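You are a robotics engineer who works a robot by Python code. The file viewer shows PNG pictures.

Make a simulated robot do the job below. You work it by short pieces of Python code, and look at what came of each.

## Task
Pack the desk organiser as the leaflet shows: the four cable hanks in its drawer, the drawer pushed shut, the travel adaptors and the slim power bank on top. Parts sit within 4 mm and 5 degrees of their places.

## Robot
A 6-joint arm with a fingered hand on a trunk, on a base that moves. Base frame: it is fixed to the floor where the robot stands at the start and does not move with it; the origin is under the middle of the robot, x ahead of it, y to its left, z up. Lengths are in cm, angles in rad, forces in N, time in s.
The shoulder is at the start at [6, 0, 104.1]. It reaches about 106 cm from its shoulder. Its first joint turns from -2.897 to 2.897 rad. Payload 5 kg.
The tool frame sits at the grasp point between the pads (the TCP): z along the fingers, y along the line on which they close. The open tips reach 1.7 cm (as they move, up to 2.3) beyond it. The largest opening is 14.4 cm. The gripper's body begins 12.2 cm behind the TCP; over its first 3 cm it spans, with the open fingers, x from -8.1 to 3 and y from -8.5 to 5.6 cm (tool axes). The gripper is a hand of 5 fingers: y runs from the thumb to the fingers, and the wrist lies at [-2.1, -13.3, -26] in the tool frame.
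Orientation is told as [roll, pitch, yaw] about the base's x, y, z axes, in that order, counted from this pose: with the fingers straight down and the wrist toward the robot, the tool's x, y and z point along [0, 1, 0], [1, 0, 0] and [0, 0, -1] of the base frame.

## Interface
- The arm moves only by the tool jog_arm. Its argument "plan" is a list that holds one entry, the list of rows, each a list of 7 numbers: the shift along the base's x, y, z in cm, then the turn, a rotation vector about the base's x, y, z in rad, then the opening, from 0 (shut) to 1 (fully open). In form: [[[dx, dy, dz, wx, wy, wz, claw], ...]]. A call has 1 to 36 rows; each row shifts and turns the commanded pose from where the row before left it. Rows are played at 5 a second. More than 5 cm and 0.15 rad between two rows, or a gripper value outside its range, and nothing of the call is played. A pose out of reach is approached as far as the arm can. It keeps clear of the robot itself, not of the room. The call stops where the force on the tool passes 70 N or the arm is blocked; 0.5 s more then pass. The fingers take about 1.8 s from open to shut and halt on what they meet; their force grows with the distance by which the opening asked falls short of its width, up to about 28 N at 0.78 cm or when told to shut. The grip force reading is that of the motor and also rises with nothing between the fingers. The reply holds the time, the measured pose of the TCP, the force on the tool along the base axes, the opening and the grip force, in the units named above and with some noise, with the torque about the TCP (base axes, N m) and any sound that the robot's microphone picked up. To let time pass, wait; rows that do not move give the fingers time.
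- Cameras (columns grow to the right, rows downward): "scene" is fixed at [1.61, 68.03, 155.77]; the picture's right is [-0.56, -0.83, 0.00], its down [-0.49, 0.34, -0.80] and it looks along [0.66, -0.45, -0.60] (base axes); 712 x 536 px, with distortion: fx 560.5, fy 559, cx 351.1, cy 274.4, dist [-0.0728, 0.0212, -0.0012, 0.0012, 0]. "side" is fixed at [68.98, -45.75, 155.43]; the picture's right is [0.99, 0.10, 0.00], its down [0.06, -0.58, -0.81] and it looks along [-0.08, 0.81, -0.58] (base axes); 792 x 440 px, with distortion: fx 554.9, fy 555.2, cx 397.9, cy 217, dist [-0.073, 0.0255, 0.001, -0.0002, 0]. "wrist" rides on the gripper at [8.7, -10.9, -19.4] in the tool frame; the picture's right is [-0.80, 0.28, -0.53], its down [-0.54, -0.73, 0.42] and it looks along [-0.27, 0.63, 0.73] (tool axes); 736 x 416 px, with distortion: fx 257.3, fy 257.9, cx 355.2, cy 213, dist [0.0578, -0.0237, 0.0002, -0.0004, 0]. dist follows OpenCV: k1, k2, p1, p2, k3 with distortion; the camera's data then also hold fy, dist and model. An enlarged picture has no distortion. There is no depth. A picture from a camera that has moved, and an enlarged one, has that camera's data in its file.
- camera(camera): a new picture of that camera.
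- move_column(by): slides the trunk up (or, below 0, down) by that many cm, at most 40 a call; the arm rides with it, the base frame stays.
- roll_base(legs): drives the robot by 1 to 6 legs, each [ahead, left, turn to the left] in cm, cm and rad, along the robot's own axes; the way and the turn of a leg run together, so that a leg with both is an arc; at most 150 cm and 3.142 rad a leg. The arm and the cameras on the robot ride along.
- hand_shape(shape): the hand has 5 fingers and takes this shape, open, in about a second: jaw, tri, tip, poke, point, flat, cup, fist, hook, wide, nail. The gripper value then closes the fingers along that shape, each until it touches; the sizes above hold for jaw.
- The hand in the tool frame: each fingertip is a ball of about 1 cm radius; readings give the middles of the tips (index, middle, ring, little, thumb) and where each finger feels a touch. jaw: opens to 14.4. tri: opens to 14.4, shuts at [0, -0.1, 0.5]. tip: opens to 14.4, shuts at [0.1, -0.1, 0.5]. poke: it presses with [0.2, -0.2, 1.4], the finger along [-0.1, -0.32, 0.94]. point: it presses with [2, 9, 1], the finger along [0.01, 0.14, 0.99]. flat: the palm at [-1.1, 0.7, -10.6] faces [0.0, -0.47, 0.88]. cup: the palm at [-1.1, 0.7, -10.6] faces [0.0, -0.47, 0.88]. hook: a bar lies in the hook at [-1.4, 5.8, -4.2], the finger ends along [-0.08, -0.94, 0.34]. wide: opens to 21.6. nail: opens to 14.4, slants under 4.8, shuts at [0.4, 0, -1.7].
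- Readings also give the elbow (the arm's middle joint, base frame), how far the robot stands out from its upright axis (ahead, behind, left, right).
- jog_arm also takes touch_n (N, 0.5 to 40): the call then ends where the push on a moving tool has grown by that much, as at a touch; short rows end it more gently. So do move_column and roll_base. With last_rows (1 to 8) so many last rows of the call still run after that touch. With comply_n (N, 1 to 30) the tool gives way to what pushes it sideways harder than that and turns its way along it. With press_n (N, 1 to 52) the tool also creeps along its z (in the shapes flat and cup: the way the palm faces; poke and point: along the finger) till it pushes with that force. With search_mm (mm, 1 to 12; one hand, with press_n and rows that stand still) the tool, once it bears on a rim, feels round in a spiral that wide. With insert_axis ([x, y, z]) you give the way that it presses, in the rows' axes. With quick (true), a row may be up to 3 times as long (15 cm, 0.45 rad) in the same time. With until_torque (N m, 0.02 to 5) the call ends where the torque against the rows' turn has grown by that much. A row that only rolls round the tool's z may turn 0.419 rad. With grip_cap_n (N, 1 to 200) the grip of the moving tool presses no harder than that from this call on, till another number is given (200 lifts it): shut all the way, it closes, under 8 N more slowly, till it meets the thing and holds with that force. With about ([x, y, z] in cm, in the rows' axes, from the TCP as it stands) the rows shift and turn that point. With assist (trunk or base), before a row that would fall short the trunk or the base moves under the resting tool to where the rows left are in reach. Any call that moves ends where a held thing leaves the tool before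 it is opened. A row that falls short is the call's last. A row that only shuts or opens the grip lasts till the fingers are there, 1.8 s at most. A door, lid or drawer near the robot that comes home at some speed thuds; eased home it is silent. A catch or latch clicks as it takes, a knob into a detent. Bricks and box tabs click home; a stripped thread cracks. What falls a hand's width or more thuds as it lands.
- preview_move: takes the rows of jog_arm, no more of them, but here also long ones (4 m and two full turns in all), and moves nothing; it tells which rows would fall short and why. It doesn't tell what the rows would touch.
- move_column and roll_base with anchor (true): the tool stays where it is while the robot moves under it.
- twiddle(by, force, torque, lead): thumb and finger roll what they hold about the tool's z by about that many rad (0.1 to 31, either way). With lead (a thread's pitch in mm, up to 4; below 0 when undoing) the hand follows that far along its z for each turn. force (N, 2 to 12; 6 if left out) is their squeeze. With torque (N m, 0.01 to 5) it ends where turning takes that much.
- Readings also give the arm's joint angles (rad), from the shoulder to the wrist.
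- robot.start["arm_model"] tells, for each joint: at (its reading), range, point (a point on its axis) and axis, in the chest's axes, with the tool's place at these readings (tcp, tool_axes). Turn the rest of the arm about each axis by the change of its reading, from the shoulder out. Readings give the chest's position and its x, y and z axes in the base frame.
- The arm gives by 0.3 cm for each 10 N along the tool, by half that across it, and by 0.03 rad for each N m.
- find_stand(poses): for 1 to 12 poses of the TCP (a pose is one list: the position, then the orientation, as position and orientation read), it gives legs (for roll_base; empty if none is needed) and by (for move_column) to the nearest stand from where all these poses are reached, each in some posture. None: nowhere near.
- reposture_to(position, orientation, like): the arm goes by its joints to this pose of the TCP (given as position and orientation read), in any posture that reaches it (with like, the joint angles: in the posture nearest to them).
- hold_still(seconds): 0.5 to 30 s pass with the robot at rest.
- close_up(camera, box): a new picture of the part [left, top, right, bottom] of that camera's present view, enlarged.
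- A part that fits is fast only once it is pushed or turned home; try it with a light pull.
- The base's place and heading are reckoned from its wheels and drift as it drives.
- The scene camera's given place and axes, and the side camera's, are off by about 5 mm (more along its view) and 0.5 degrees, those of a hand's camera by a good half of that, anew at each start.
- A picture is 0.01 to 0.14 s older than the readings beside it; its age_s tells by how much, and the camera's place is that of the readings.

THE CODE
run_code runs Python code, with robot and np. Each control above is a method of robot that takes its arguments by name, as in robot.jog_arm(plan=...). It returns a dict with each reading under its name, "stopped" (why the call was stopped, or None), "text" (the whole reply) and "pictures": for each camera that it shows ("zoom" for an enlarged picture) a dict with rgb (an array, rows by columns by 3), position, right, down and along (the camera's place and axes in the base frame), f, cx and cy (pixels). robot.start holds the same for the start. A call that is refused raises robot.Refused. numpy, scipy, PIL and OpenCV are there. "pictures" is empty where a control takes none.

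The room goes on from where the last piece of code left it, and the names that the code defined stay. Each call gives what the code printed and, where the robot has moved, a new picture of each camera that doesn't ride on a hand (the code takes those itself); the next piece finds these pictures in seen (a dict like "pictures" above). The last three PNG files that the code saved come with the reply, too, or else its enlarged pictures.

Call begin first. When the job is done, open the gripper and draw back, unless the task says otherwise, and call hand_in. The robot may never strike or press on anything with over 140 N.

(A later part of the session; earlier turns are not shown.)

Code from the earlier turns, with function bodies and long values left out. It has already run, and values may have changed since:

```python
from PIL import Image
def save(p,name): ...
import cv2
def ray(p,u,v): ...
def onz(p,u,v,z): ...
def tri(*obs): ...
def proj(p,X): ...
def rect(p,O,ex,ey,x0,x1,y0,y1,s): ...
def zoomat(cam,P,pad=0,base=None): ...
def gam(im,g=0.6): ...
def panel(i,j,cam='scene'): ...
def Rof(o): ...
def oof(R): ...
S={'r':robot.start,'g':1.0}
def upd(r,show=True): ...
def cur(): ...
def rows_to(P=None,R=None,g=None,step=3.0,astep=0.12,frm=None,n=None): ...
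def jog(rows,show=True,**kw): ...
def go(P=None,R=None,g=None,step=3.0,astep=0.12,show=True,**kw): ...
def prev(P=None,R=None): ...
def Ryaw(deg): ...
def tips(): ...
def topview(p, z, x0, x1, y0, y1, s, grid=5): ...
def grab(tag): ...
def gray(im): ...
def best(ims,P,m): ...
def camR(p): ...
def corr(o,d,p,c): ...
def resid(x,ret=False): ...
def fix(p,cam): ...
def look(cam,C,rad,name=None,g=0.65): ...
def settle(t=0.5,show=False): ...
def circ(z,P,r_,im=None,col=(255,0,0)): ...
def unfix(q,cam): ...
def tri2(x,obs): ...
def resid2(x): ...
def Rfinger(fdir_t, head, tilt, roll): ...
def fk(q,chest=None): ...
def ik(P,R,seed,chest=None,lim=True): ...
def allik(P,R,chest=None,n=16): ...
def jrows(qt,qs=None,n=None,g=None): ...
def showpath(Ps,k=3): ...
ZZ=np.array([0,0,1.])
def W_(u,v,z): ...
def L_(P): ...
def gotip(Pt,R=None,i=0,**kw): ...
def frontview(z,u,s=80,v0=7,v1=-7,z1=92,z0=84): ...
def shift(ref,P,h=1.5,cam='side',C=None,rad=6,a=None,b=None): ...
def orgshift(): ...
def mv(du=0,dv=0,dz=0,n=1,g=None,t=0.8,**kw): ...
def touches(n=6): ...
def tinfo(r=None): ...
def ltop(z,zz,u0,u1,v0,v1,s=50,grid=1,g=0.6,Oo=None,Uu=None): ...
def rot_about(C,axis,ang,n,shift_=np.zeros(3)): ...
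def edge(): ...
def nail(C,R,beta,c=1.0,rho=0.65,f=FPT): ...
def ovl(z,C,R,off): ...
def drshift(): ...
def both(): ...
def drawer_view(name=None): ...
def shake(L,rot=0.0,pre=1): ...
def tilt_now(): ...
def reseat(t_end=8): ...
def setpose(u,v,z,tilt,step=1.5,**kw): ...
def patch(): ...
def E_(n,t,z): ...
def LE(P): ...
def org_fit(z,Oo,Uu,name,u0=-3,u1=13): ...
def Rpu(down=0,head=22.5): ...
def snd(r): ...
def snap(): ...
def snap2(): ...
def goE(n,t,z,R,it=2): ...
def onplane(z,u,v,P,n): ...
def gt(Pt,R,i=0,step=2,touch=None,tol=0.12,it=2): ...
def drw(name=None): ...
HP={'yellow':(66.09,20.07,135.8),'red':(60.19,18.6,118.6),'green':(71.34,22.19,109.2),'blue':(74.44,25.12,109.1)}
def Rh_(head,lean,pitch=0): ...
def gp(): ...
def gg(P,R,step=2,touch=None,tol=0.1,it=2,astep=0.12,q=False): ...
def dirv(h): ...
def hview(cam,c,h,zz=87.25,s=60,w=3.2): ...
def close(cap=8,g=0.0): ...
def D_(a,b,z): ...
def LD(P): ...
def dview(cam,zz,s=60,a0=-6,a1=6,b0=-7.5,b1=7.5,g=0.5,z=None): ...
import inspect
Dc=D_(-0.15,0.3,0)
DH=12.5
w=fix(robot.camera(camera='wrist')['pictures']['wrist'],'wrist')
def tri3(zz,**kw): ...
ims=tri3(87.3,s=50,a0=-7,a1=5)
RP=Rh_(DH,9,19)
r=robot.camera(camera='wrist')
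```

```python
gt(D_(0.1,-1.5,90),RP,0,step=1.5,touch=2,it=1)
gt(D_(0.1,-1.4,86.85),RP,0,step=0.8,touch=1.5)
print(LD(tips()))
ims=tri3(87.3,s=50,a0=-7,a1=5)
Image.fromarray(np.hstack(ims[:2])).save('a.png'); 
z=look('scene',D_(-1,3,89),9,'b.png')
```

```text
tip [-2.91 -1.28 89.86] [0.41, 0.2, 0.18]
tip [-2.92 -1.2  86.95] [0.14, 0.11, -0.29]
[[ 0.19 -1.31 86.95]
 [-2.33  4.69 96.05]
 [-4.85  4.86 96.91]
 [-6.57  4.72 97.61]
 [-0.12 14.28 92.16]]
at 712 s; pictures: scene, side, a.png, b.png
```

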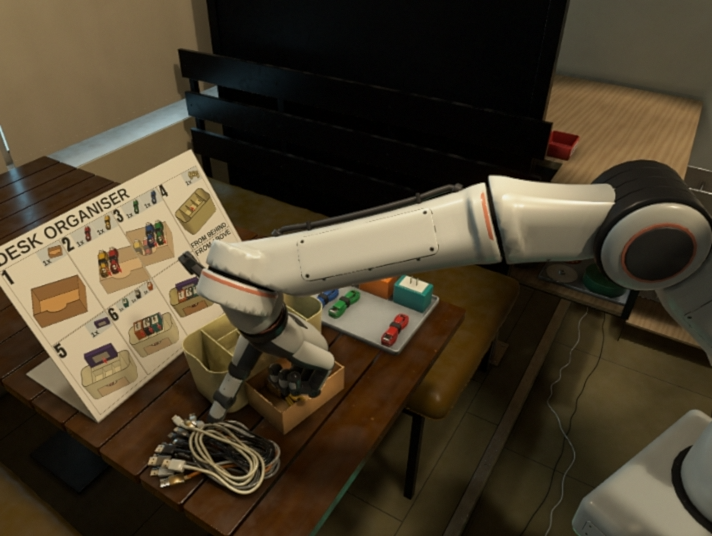

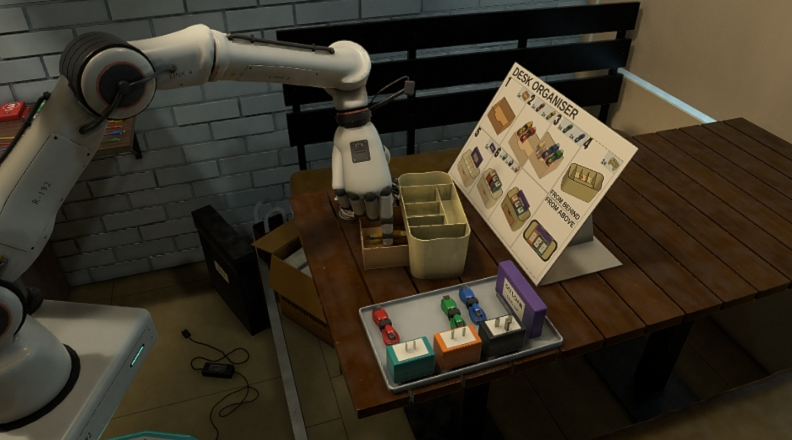

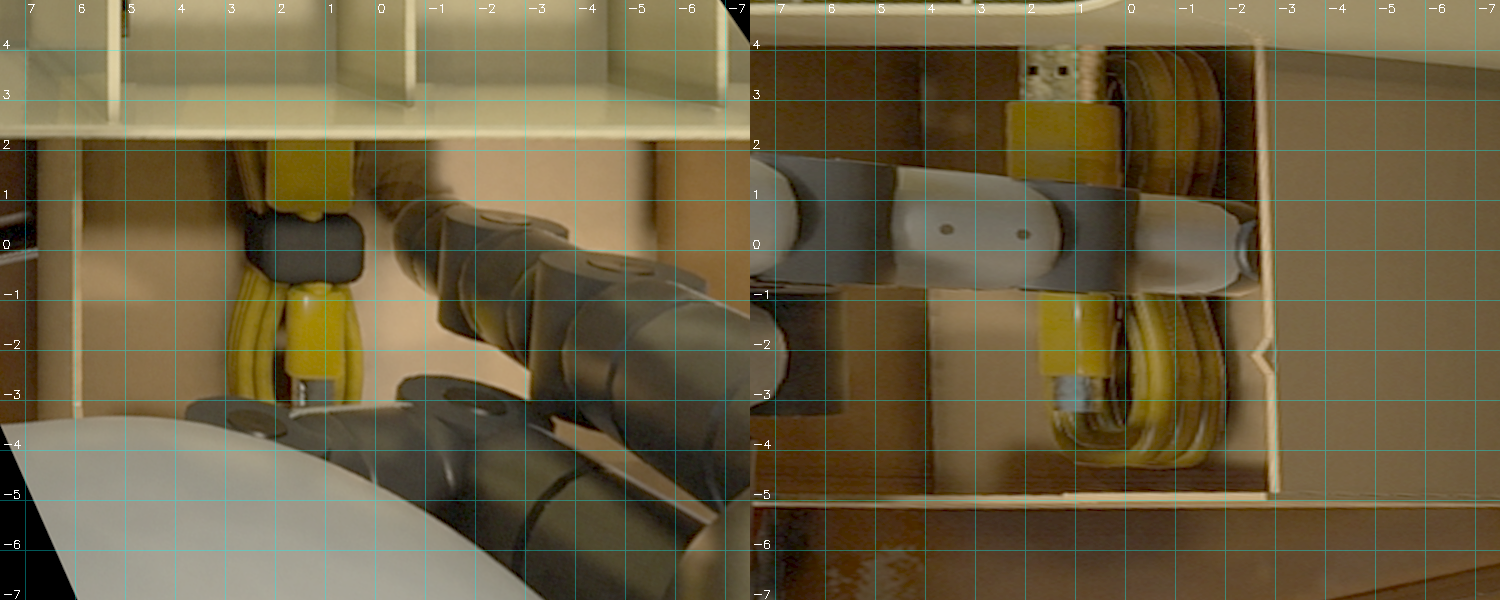

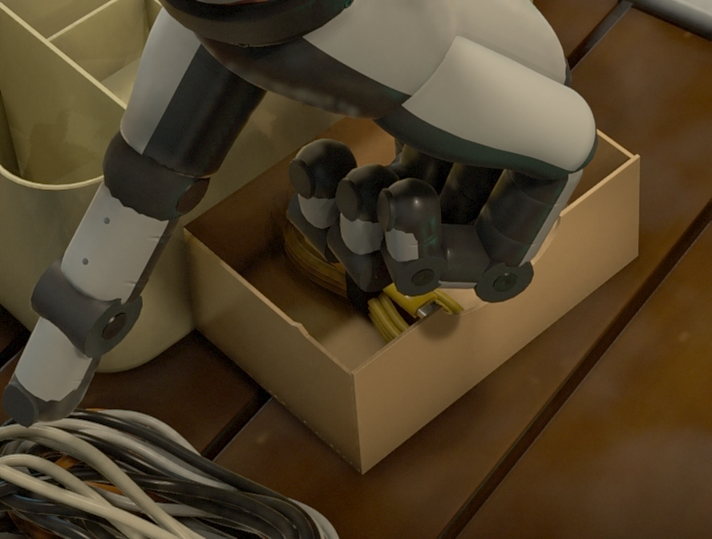

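```python
def md(da,db,dz=0,n=None,**kw):
    d=da*dirv(DH)+db*dirv(DH+90)+dz*ZZ; n=n or max(1,int(np.ceil(np.linalg.norm(d)/0.2)))
    r=jog([[*map(float,d/n),0,0,0,S['g']]]*n,show=False,**kw); st=r['stopped']; r=settle()
    print('idx',LD(tips()[0]),'gp',LD(gp()),r['mean force'],r.get('touch'),st)
md(0,0.3,-0.2)
md(0,1.3)
ims=[dview(c,87.3,s=60,a0=-5,a1=5,b0=-3,b1=7.5) for c in ('wrist','side')]
Image.fromarray(np.hstack(ims[:2])).save('a.png')
```

```text
idx [ 0.12 -1.14 86.71] gp [-0.03  6.6  89.1 ] [-0.02, -0.01, -0.3] None None
idx [ 0.27  0.1  86.7 ] gp [ 0.12  7.85 89.09] [-0.11, -0.39, 0.15] None None
at 715 s; pictures: scene, side, a.png
```

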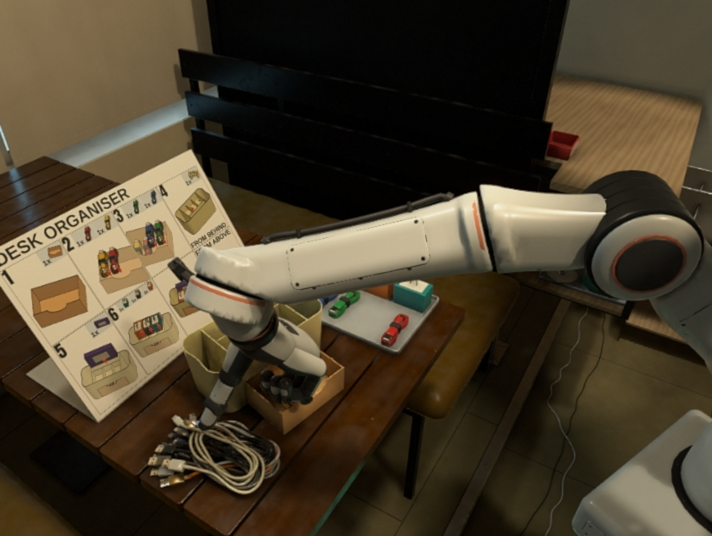

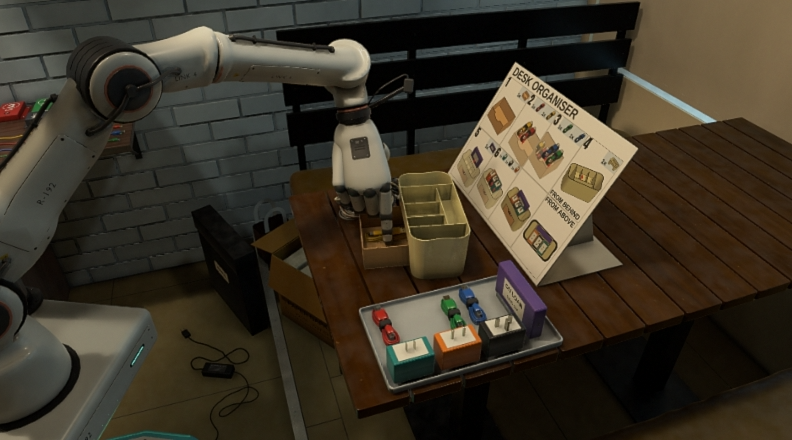

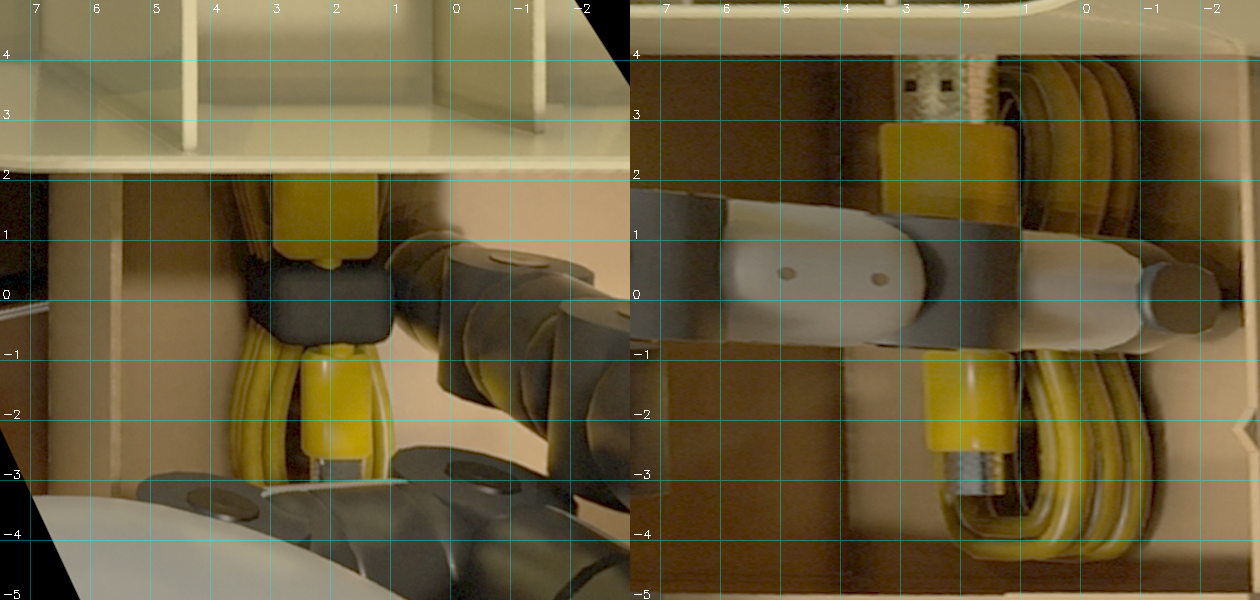

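```python
md(-0.08,1.3)
ims=[dview(c,87.3,s=60,a0=-5,a1=5,b0=-3,b1=7.5) for c in ('wrist','side')]
Image.fromarray(np.hstack(ims[:2])).save('a.png')
z=look('scene',D_(-1,6,89),11,'b.png')
```

```text
idx [ 0.05  1.31 86.89] gp [-0.1   9.05 89.28] [0.02, 0.04, 0.02] None None
at 718 s; pictures: scene, side, a.png, b.png
```

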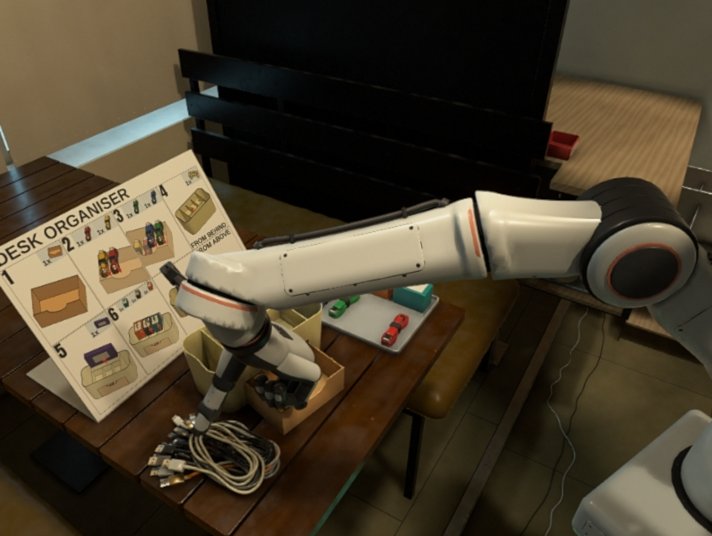

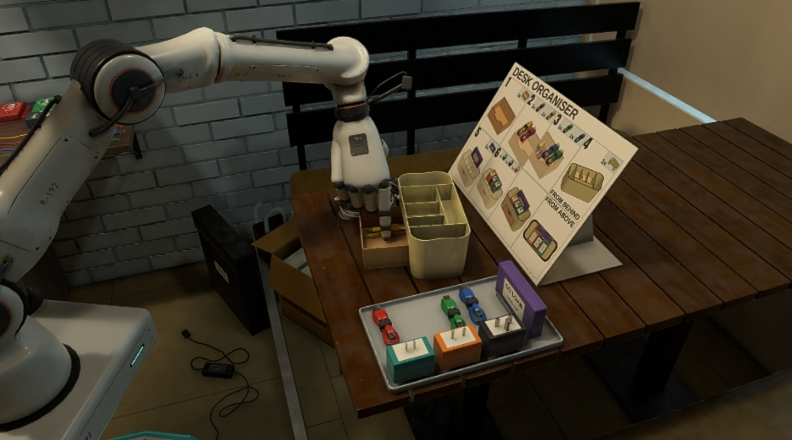

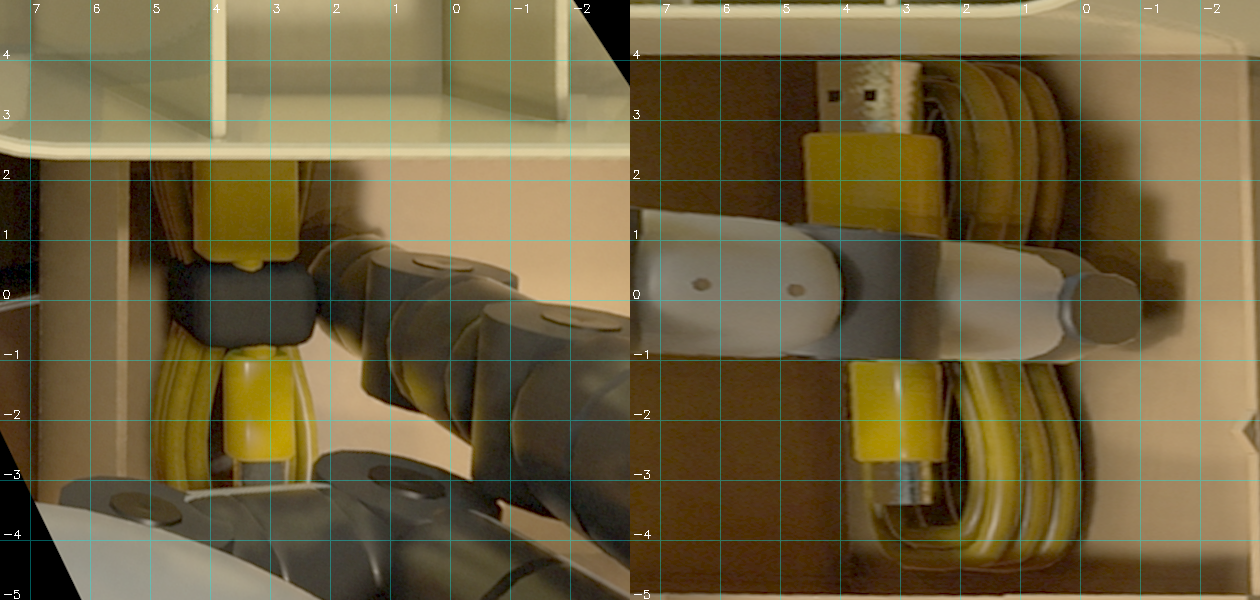

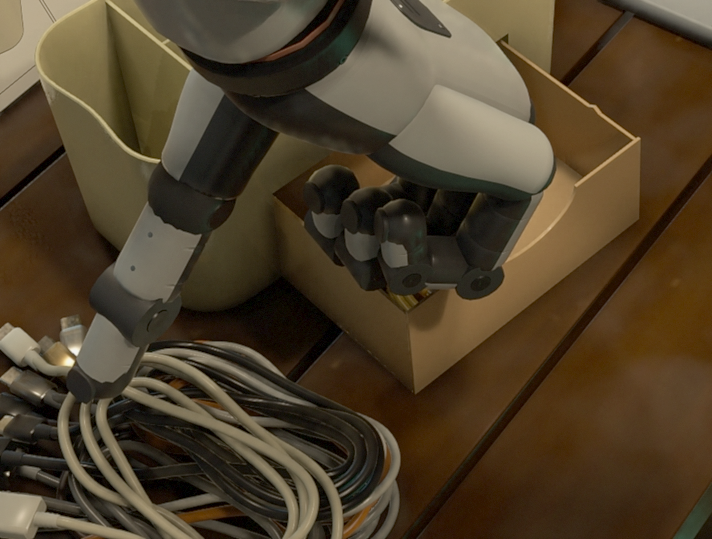

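```python
md(0,-0.3,-0.05); md(-0.36,0); md(0,0.3); md(0.22,1.15)
ims=[dview(c,87.3,s=60,a0=-5,a1=5,b0=-3,b1=7.5) for c in ('wrist','side')]
Image.fromarray(np.hstack(ims[:2])).save('a.png')
```

```text
idx [ 0.08  1.19 86.8 ] gp [-0.07  8.93 89.19] [0.05, -0.32, -0.36] None None
idx [-0.32  1.12 86.71] gp [-0.47  8.86 89.1 ] [-0.11, 0.5, -0.04] None None
idx [-0.36  1.42 86.97] gp [-0.51  9.16 89.36] [0.27, -0.12, 0.29] None None
idx [-0.11  2.82 86.79] gp [-0.26 10.56 89.18] [-0.12, -0.31, 0.16] None None
at 723 s; pictures: scene, side, a.png
```

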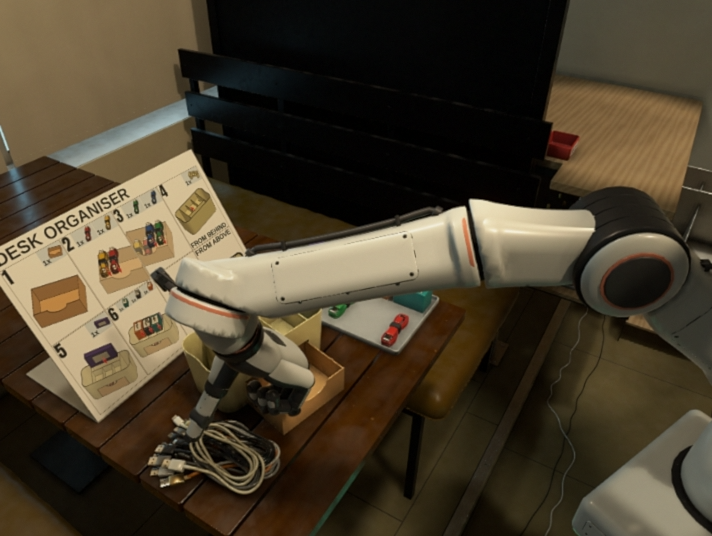

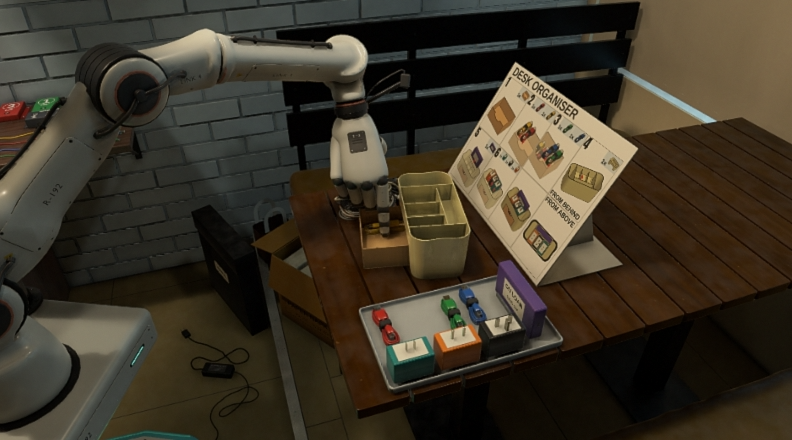

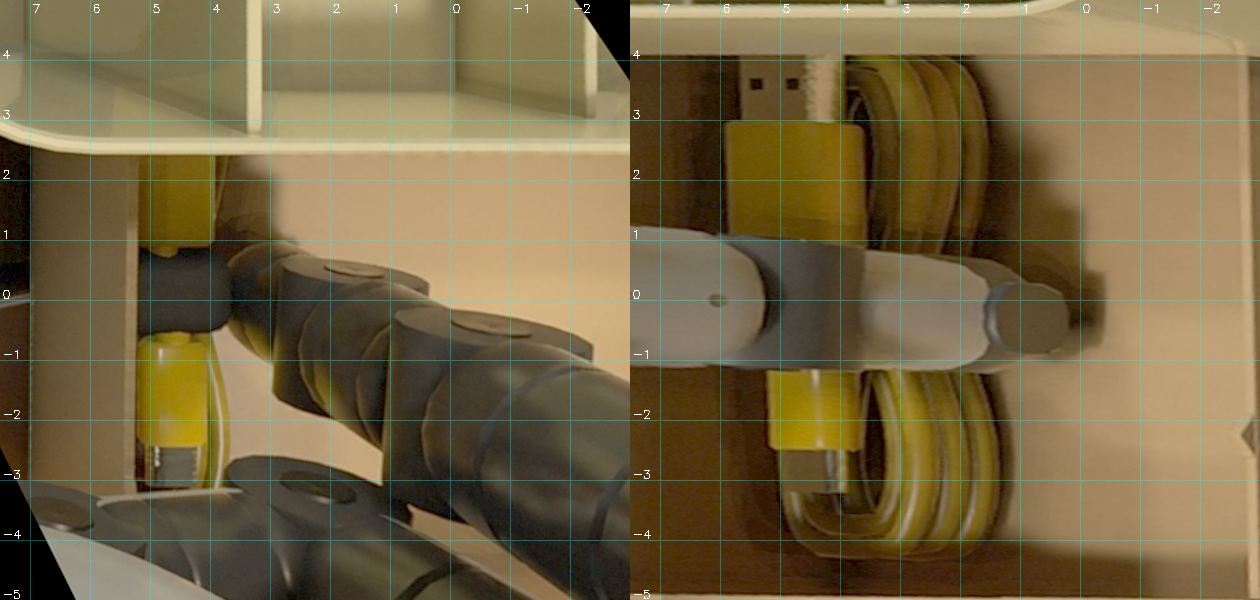

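```python
md(0,-0.8,n=2)
gt(D_(-0.5,1.5,98),RP,0,step=2,it=1)
CAMT=np.array([8.7,-10.9,-19.4])
def viewpose(a=-1.0,b=1.0,z=123.5,R=None):
    R=RP if R is None else R
    go(D_(a,b,z)-R@CAMT,R,step=3,show=False); settle(); print(LD(tips()))
print(LD(cur()[0]+cur()[1]@CAMT))
viewpose()
zz=look('wrist',D_(0,0,87),8.5)
Image.fromarray(np.hstack([dview('wrist',h,s=55,a0=-6,a1=5,z=zz) for h in (90.25,87.2)])).save('a.png')
Image.fromarray(dview('wrist',85.3,s=55,a0=-6,a1=5,z=zz)).save('b.png')
```

```text
idx [-0.12  1.99 86.77] gp [-0.27  9.73 89.16] [-0.25, -0.29, -0.27] None None
tip [-3.43  1.53 98.03] [0.46, 0.38, 0.28]
[  5.03  12.56 123.89]
[[ -6.56 -10.02  97.79]
 [ -9.06  -4.08 106.94]
 [-11.58  -3.92 107.8 ]
 [-13.3   -4.06 108.49]
 [ -6.82   5.52 103.12]]
at 729 s; pictures: scene, side, a.png, b.png
```

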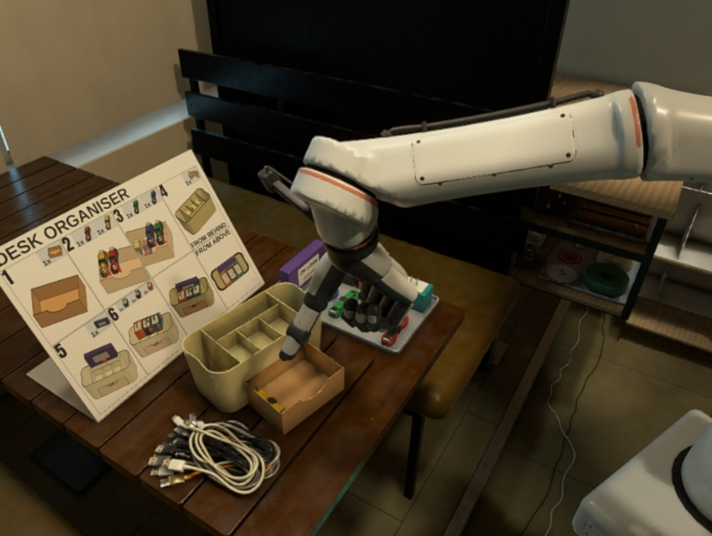

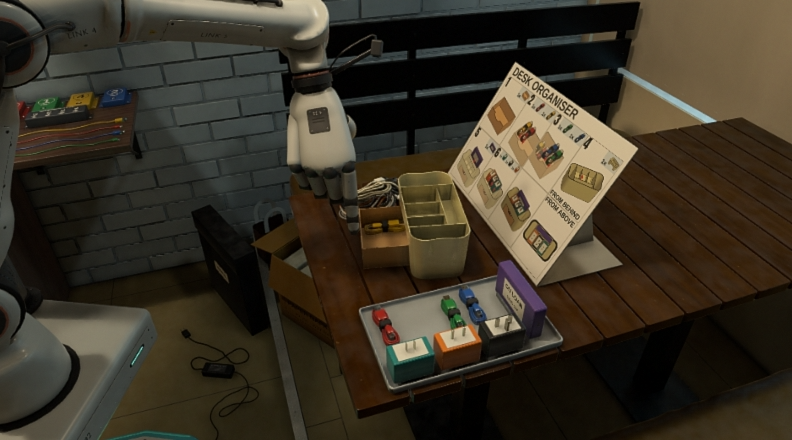

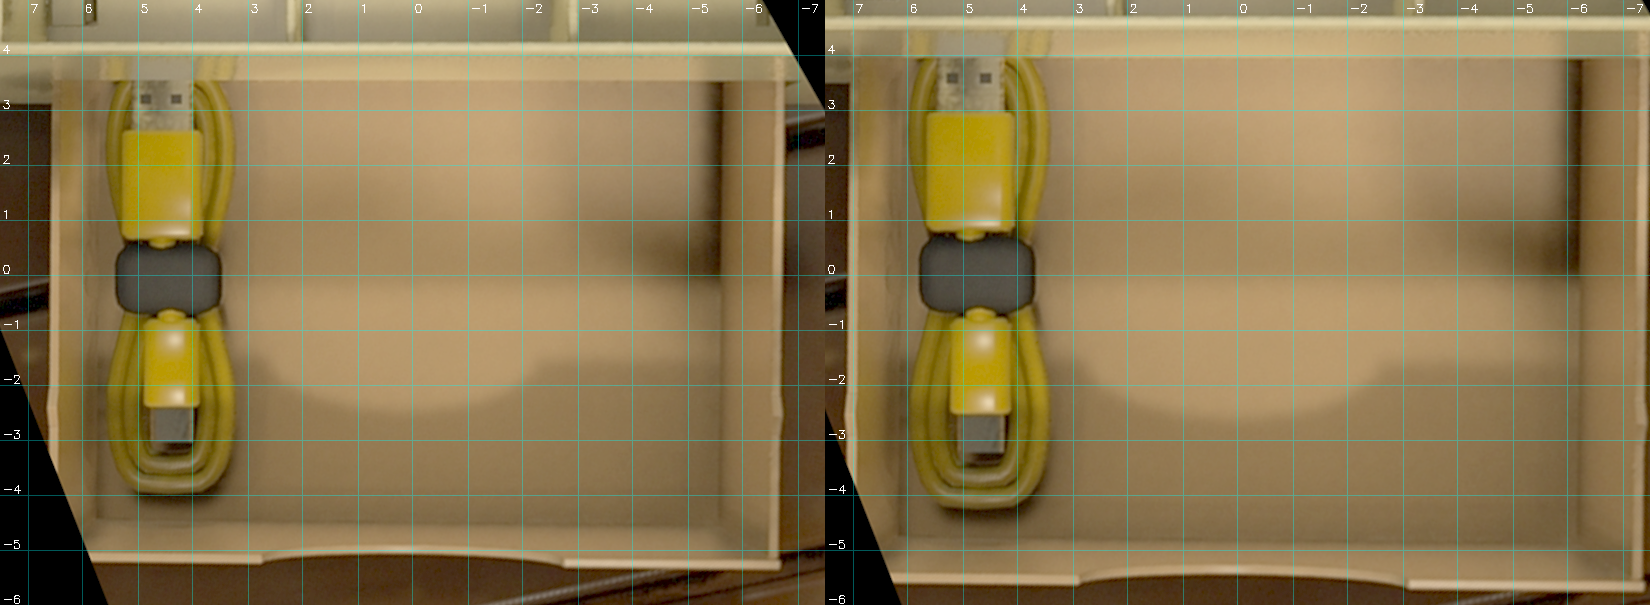

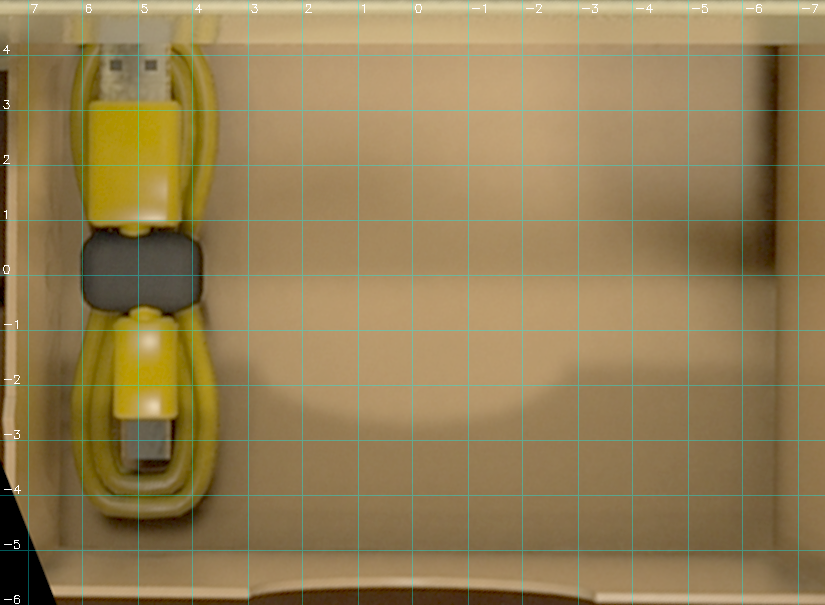

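```python
print(HP)
x,y,h=HP['red']
go(g=0.24,show=False); 
gg(np.array([x,y+8,102]),Rh_(65,10),step=3,it=1)
gg(np.array([x,y,100]),Rh_(h,10),step=3,it=1)
print(S['r']['joint angles'])
gg(np.array([x,y,93]),Rh_(h,10),step=2,it=2)
Image.fromarray(np.hstack([hview(c,(x,y),h) for c in ('wrist','side','scene')])).save('a.png')
```

```text
{'yellow': (66.09, 20.07, 135.8), 'red': (60.19, 18.6, 118.6), 'green': (71.34, 22.19, 109.2), 'blue': (74.44, 25.12, 109.1)}
gp [ 60.38  26.59 101.79] local [ -3.57 -14.87 101.79] F [0.1, 0.11, 0.0] w 3.6
gp [ 60.11  18.38 100.16] local [ -5.58 -22.83 100.16] F [0.04, -0.13, -0.36] w 3.6
[-0.129, 0.082, 0.0, 1.909, 0.401, 0.77, -0.897]
gp [60.16 18.71 92.95] local [ -5.47 -22.52  92.95] F [-0.07, 0.15, 0.25] w 3.6
at 740 s; pictures: scene, side, a.png
```

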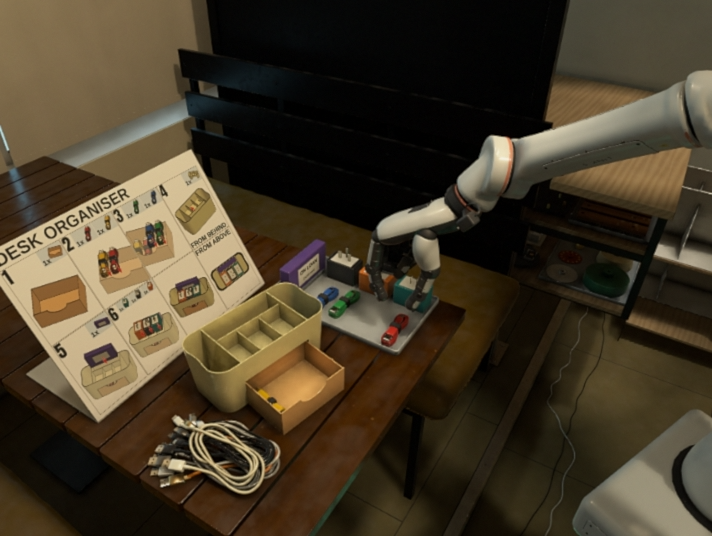

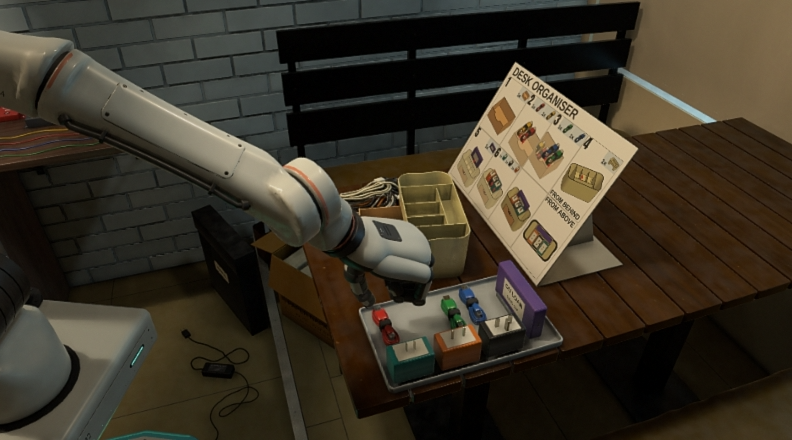

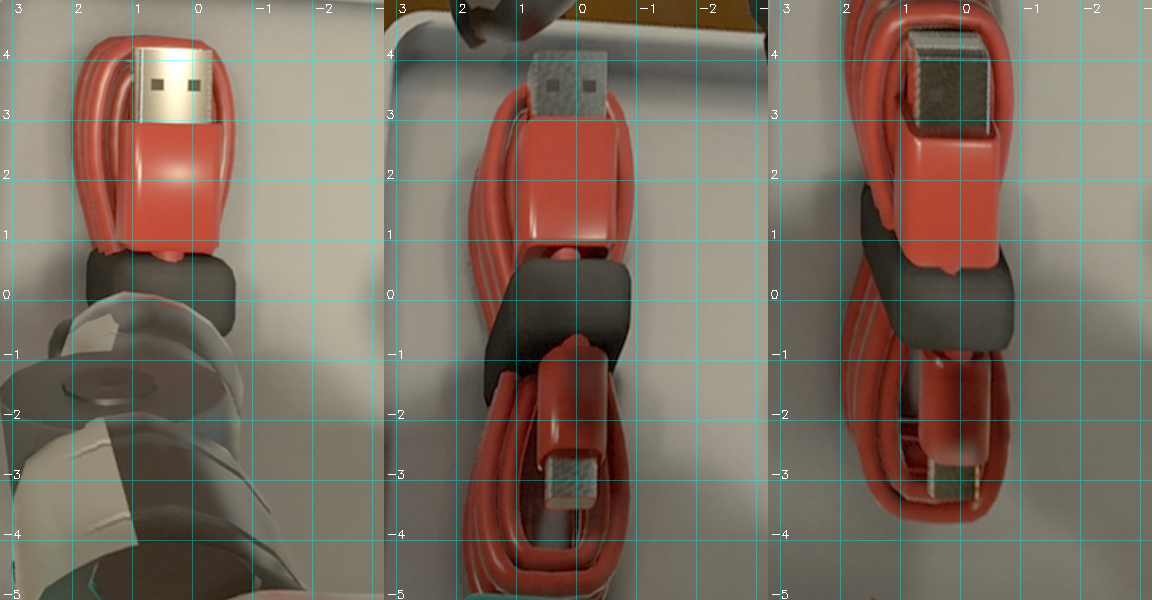

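```python
x,y=(np.array([x,y,0])+0.1*dirv(h+90)+0.05*dirv(h))[:2]
gg(np.array([x,y,89.0]),Rh_(h,10),step=1,touch=1.5,it=1)
z=look('side',[x+3,y-3,90],9,'a.png')
z=look('scene',[x+2,y-2,90],9,'b.png')
```

```text
gp [60.17 18.79 89.3 ] local [ -5.43 -22.45  89.3 ] F [-0.09, 0.67, 0.06] w 3.6
at 743 s; pictures: scene, side, a.png, b.png
```

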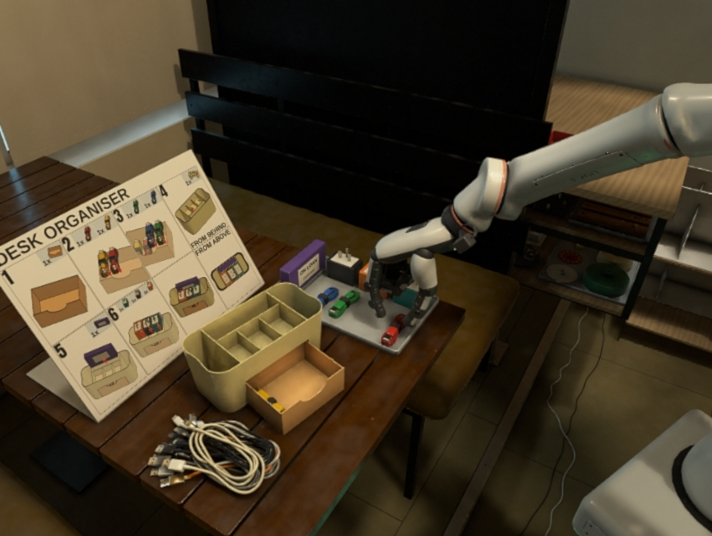

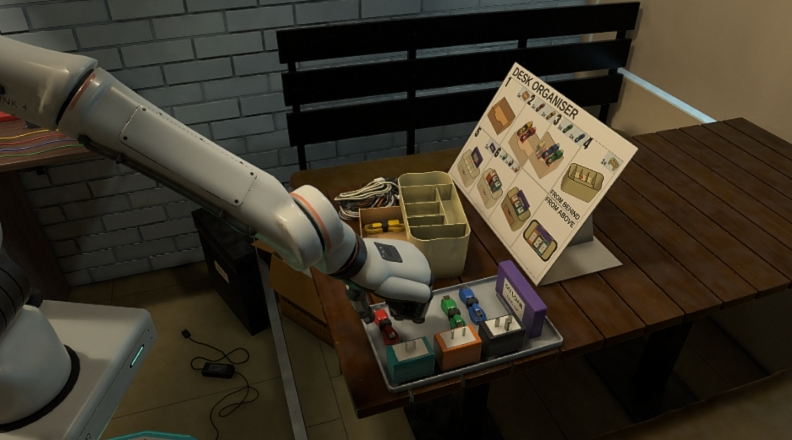

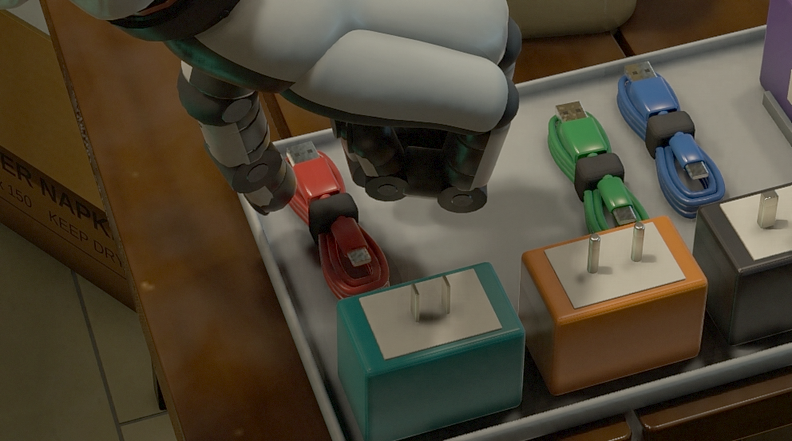

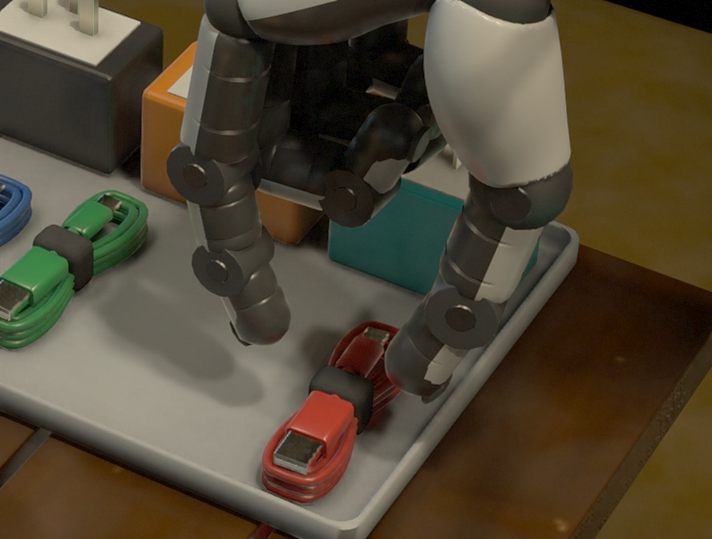

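```python
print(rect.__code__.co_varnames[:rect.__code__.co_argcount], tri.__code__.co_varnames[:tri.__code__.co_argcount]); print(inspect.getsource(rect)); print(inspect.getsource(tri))
go(g=0.19,show=False); settle()
p,R=cur(); print(S['r']['width'],S['r']['fingertips'])
zs=look('scene',gp()+[0,0,2],9)
# profile in the plane of the pinch (tool x = 0.1)
im=gam(rect(zs,p+R@np.array([0.1,8,-7]),-R[:,1],R[:,2],0,16,0,10,55),0.55).copy()
for k in range(17): cv2.line(im,(k*55,0),(k*55,im.shape[0]),(0,200,200),1); cv2.putText(im,'%d'%(8-k),(k*55+2,12),0,0.45,(255,255,255),1)
for k in range(11): cv2.line(im,(0,k*55),(im.shape[1],k*55),(0,200,200),1); cv2.putText(im,'%d'%(k-7),(2,k*55-2),0,0.45,(255,255,255),1)
Image.fromarray(im).save('a.png')
Image.fromarray(np.hstack([hview(c,(x,y),h,zz=86.3,w=5) for c in ('side','scene')])).save('b.png')
```

```text
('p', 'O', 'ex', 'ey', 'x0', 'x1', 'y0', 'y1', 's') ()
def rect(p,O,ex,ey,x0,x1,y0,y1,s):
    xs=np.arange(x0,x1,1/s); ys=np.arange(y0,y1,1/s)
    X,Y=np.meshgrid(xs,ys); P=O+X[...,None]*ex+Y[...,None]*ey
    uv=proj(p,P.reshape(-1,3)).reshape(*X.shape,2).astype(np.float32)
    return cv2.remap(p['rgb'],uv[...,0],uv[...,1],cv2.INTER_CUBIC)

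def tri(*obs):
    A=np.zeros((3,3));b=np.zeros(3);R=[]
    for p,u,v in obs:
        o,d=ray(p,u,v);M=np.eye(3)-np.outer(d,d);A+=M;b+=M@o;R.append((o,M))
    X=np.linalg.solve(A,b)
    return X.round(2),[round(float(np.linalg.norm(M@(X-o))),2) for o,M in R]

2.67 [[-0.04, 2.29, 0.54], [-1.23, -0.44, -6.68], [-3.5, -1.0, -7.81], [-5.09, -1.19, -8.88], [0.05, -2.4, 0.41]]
at 745 s; pictures: scene, side, a.png, b.png
```

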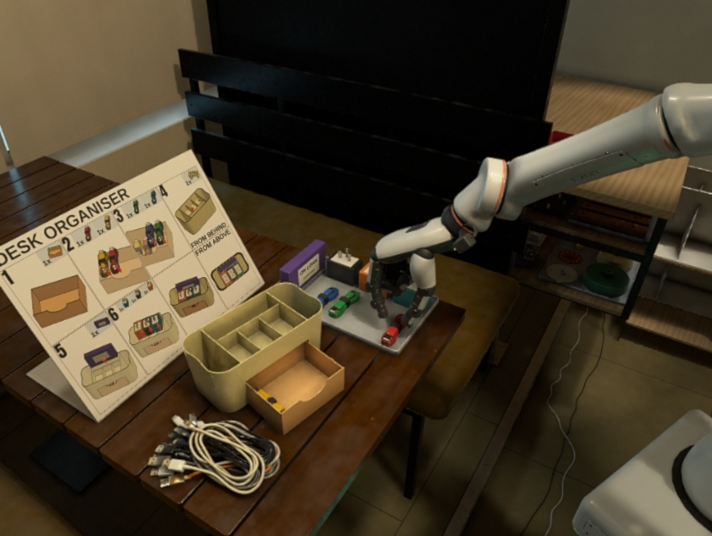

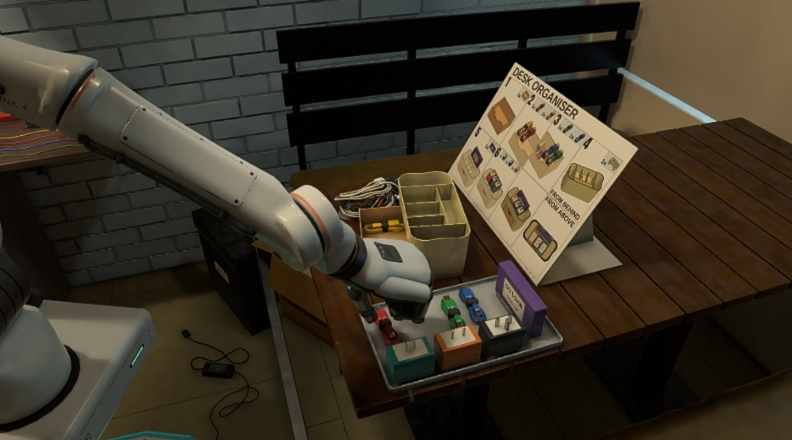

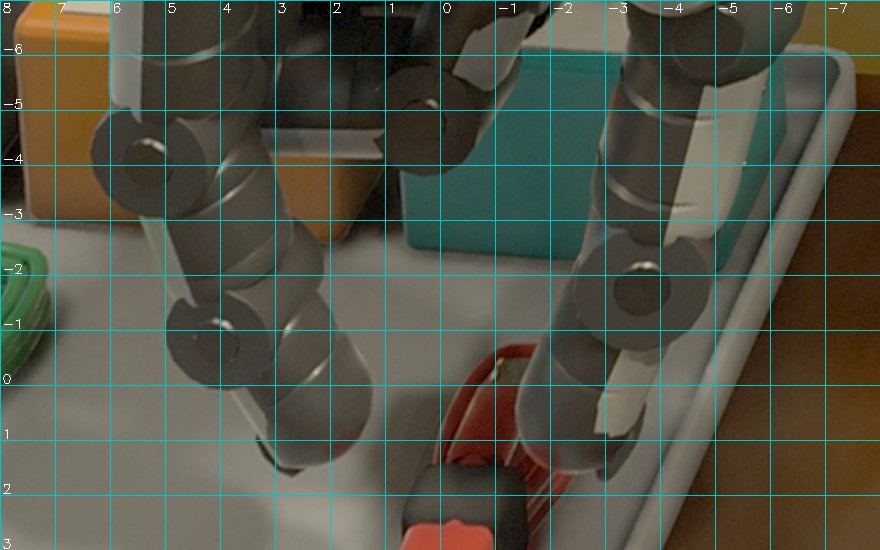

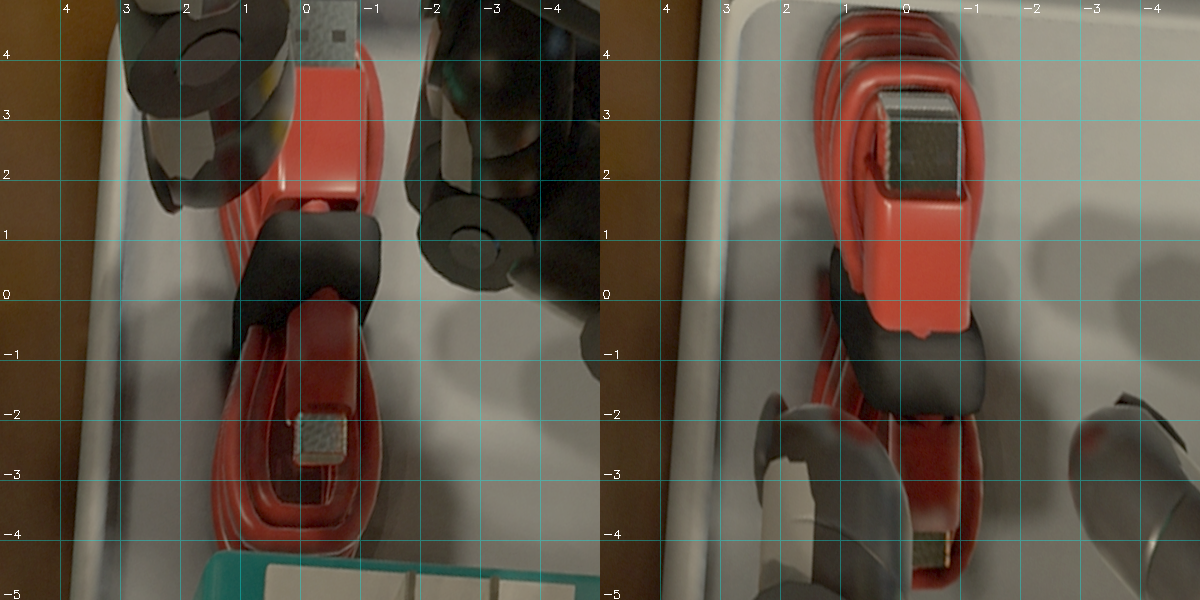

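```python
P0=np.array([x,y,0])-0.3*dirv(h+90)
st=gg(P0+[0,0,88.0],Rh_(h,10),step=0.6,touch=1.5,it=2)
st=gg(P0+[0,0,87.05],Rh_(h,10),step=0.25,touch=1.2,it=1)
print(S['r'].get('touch'))
z=look('scene',[x,y,87.5],5.5,'a.png')
z=look('wrist',[x,y,87.5],6,'b.png')
```

```text
gp [60.55 18.69 87.97] local [ -5.09 -22.62  87.97] F [-0.16, -0.26, 0.09] w 2.67
STOP stopped in row 4: the force on the tool changed by as much as was asked; the commanded pose now lies on the row's line, as far along as the tool got
gp [60.25 18.92 87.12] local [ -5.33 -22.33  87.12] F [0.86, 0.58, 0.51] w 2.86
[None, None, None, None, [0.51, -3.17, 1.34]]
at 750 s; pictures: scene, side, a.png, b.png
```

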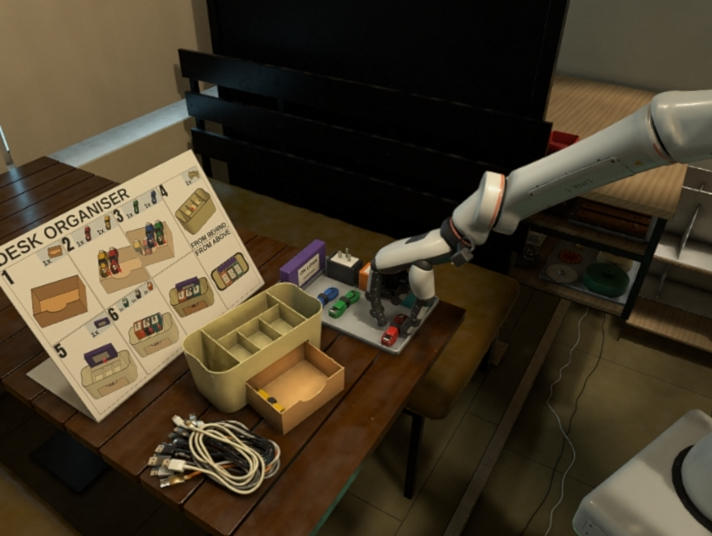

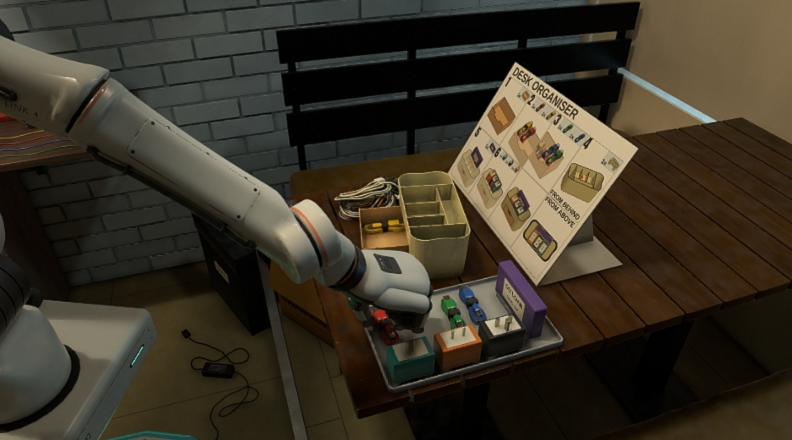

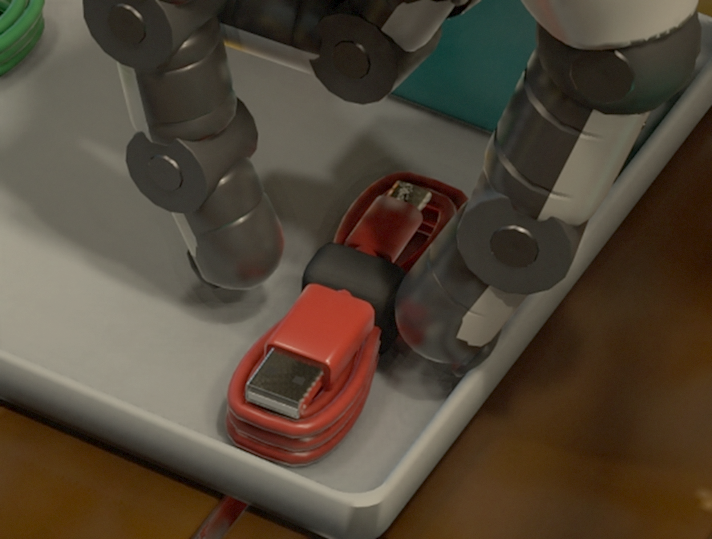

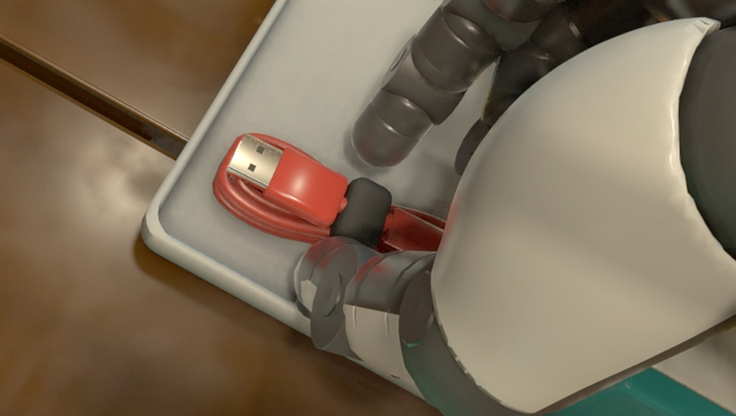

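```python
d=-0.12*dirv(h)-0.22*dirv(h+90)
jog([[*d,0,0,0,S['g']]],show=False); jog([[0,0,-0.12,0,0,0,S['g']]],show=False); r=settle(); print(gp().round(2),r['mean force'],r.get('touch'))
close()
print(gp().round(2))
jog([[0,0,0.5,0,0,0,0]]*3+[[0,0,1.5,0,0,0,0]]*3,show=False); r=settle(); print(r['width'],r['mean force'])
def inhand(cams=('wrist','side','scene'),dz=0.45):
    p,R=cur(); g=gp(); hd=np.degrees(np.arctan2(R[1,0],R[0,0]))
    return np.hstack([hview(c,g[:2],hd,zz=g[2]+dz) for c in cams])
Image.fromarray(inhand()).save('a.png')
z=look('scene',gp(),6,'b.png')
```

```text
[60.5  18.7  86.93] [0.7, 0.39, 1.09] [None, None, None, None, [0.33, -3.31, 1.11]]
w 1.88 gf 7.7 F [-0.01, -0.07, -0.06] touch [[0.25, 1.12, 0.41], None, None, None, [0.0, -1.0, 0.46]] ft [0.19, 1.71, 0.57] [0.01, -1.75, 0.39]
[60.49 18.71 86.91]
1.88 [0.06, -0.68, -0.32]
at 756 s; pictures: scene, side, a.png, b.png
```

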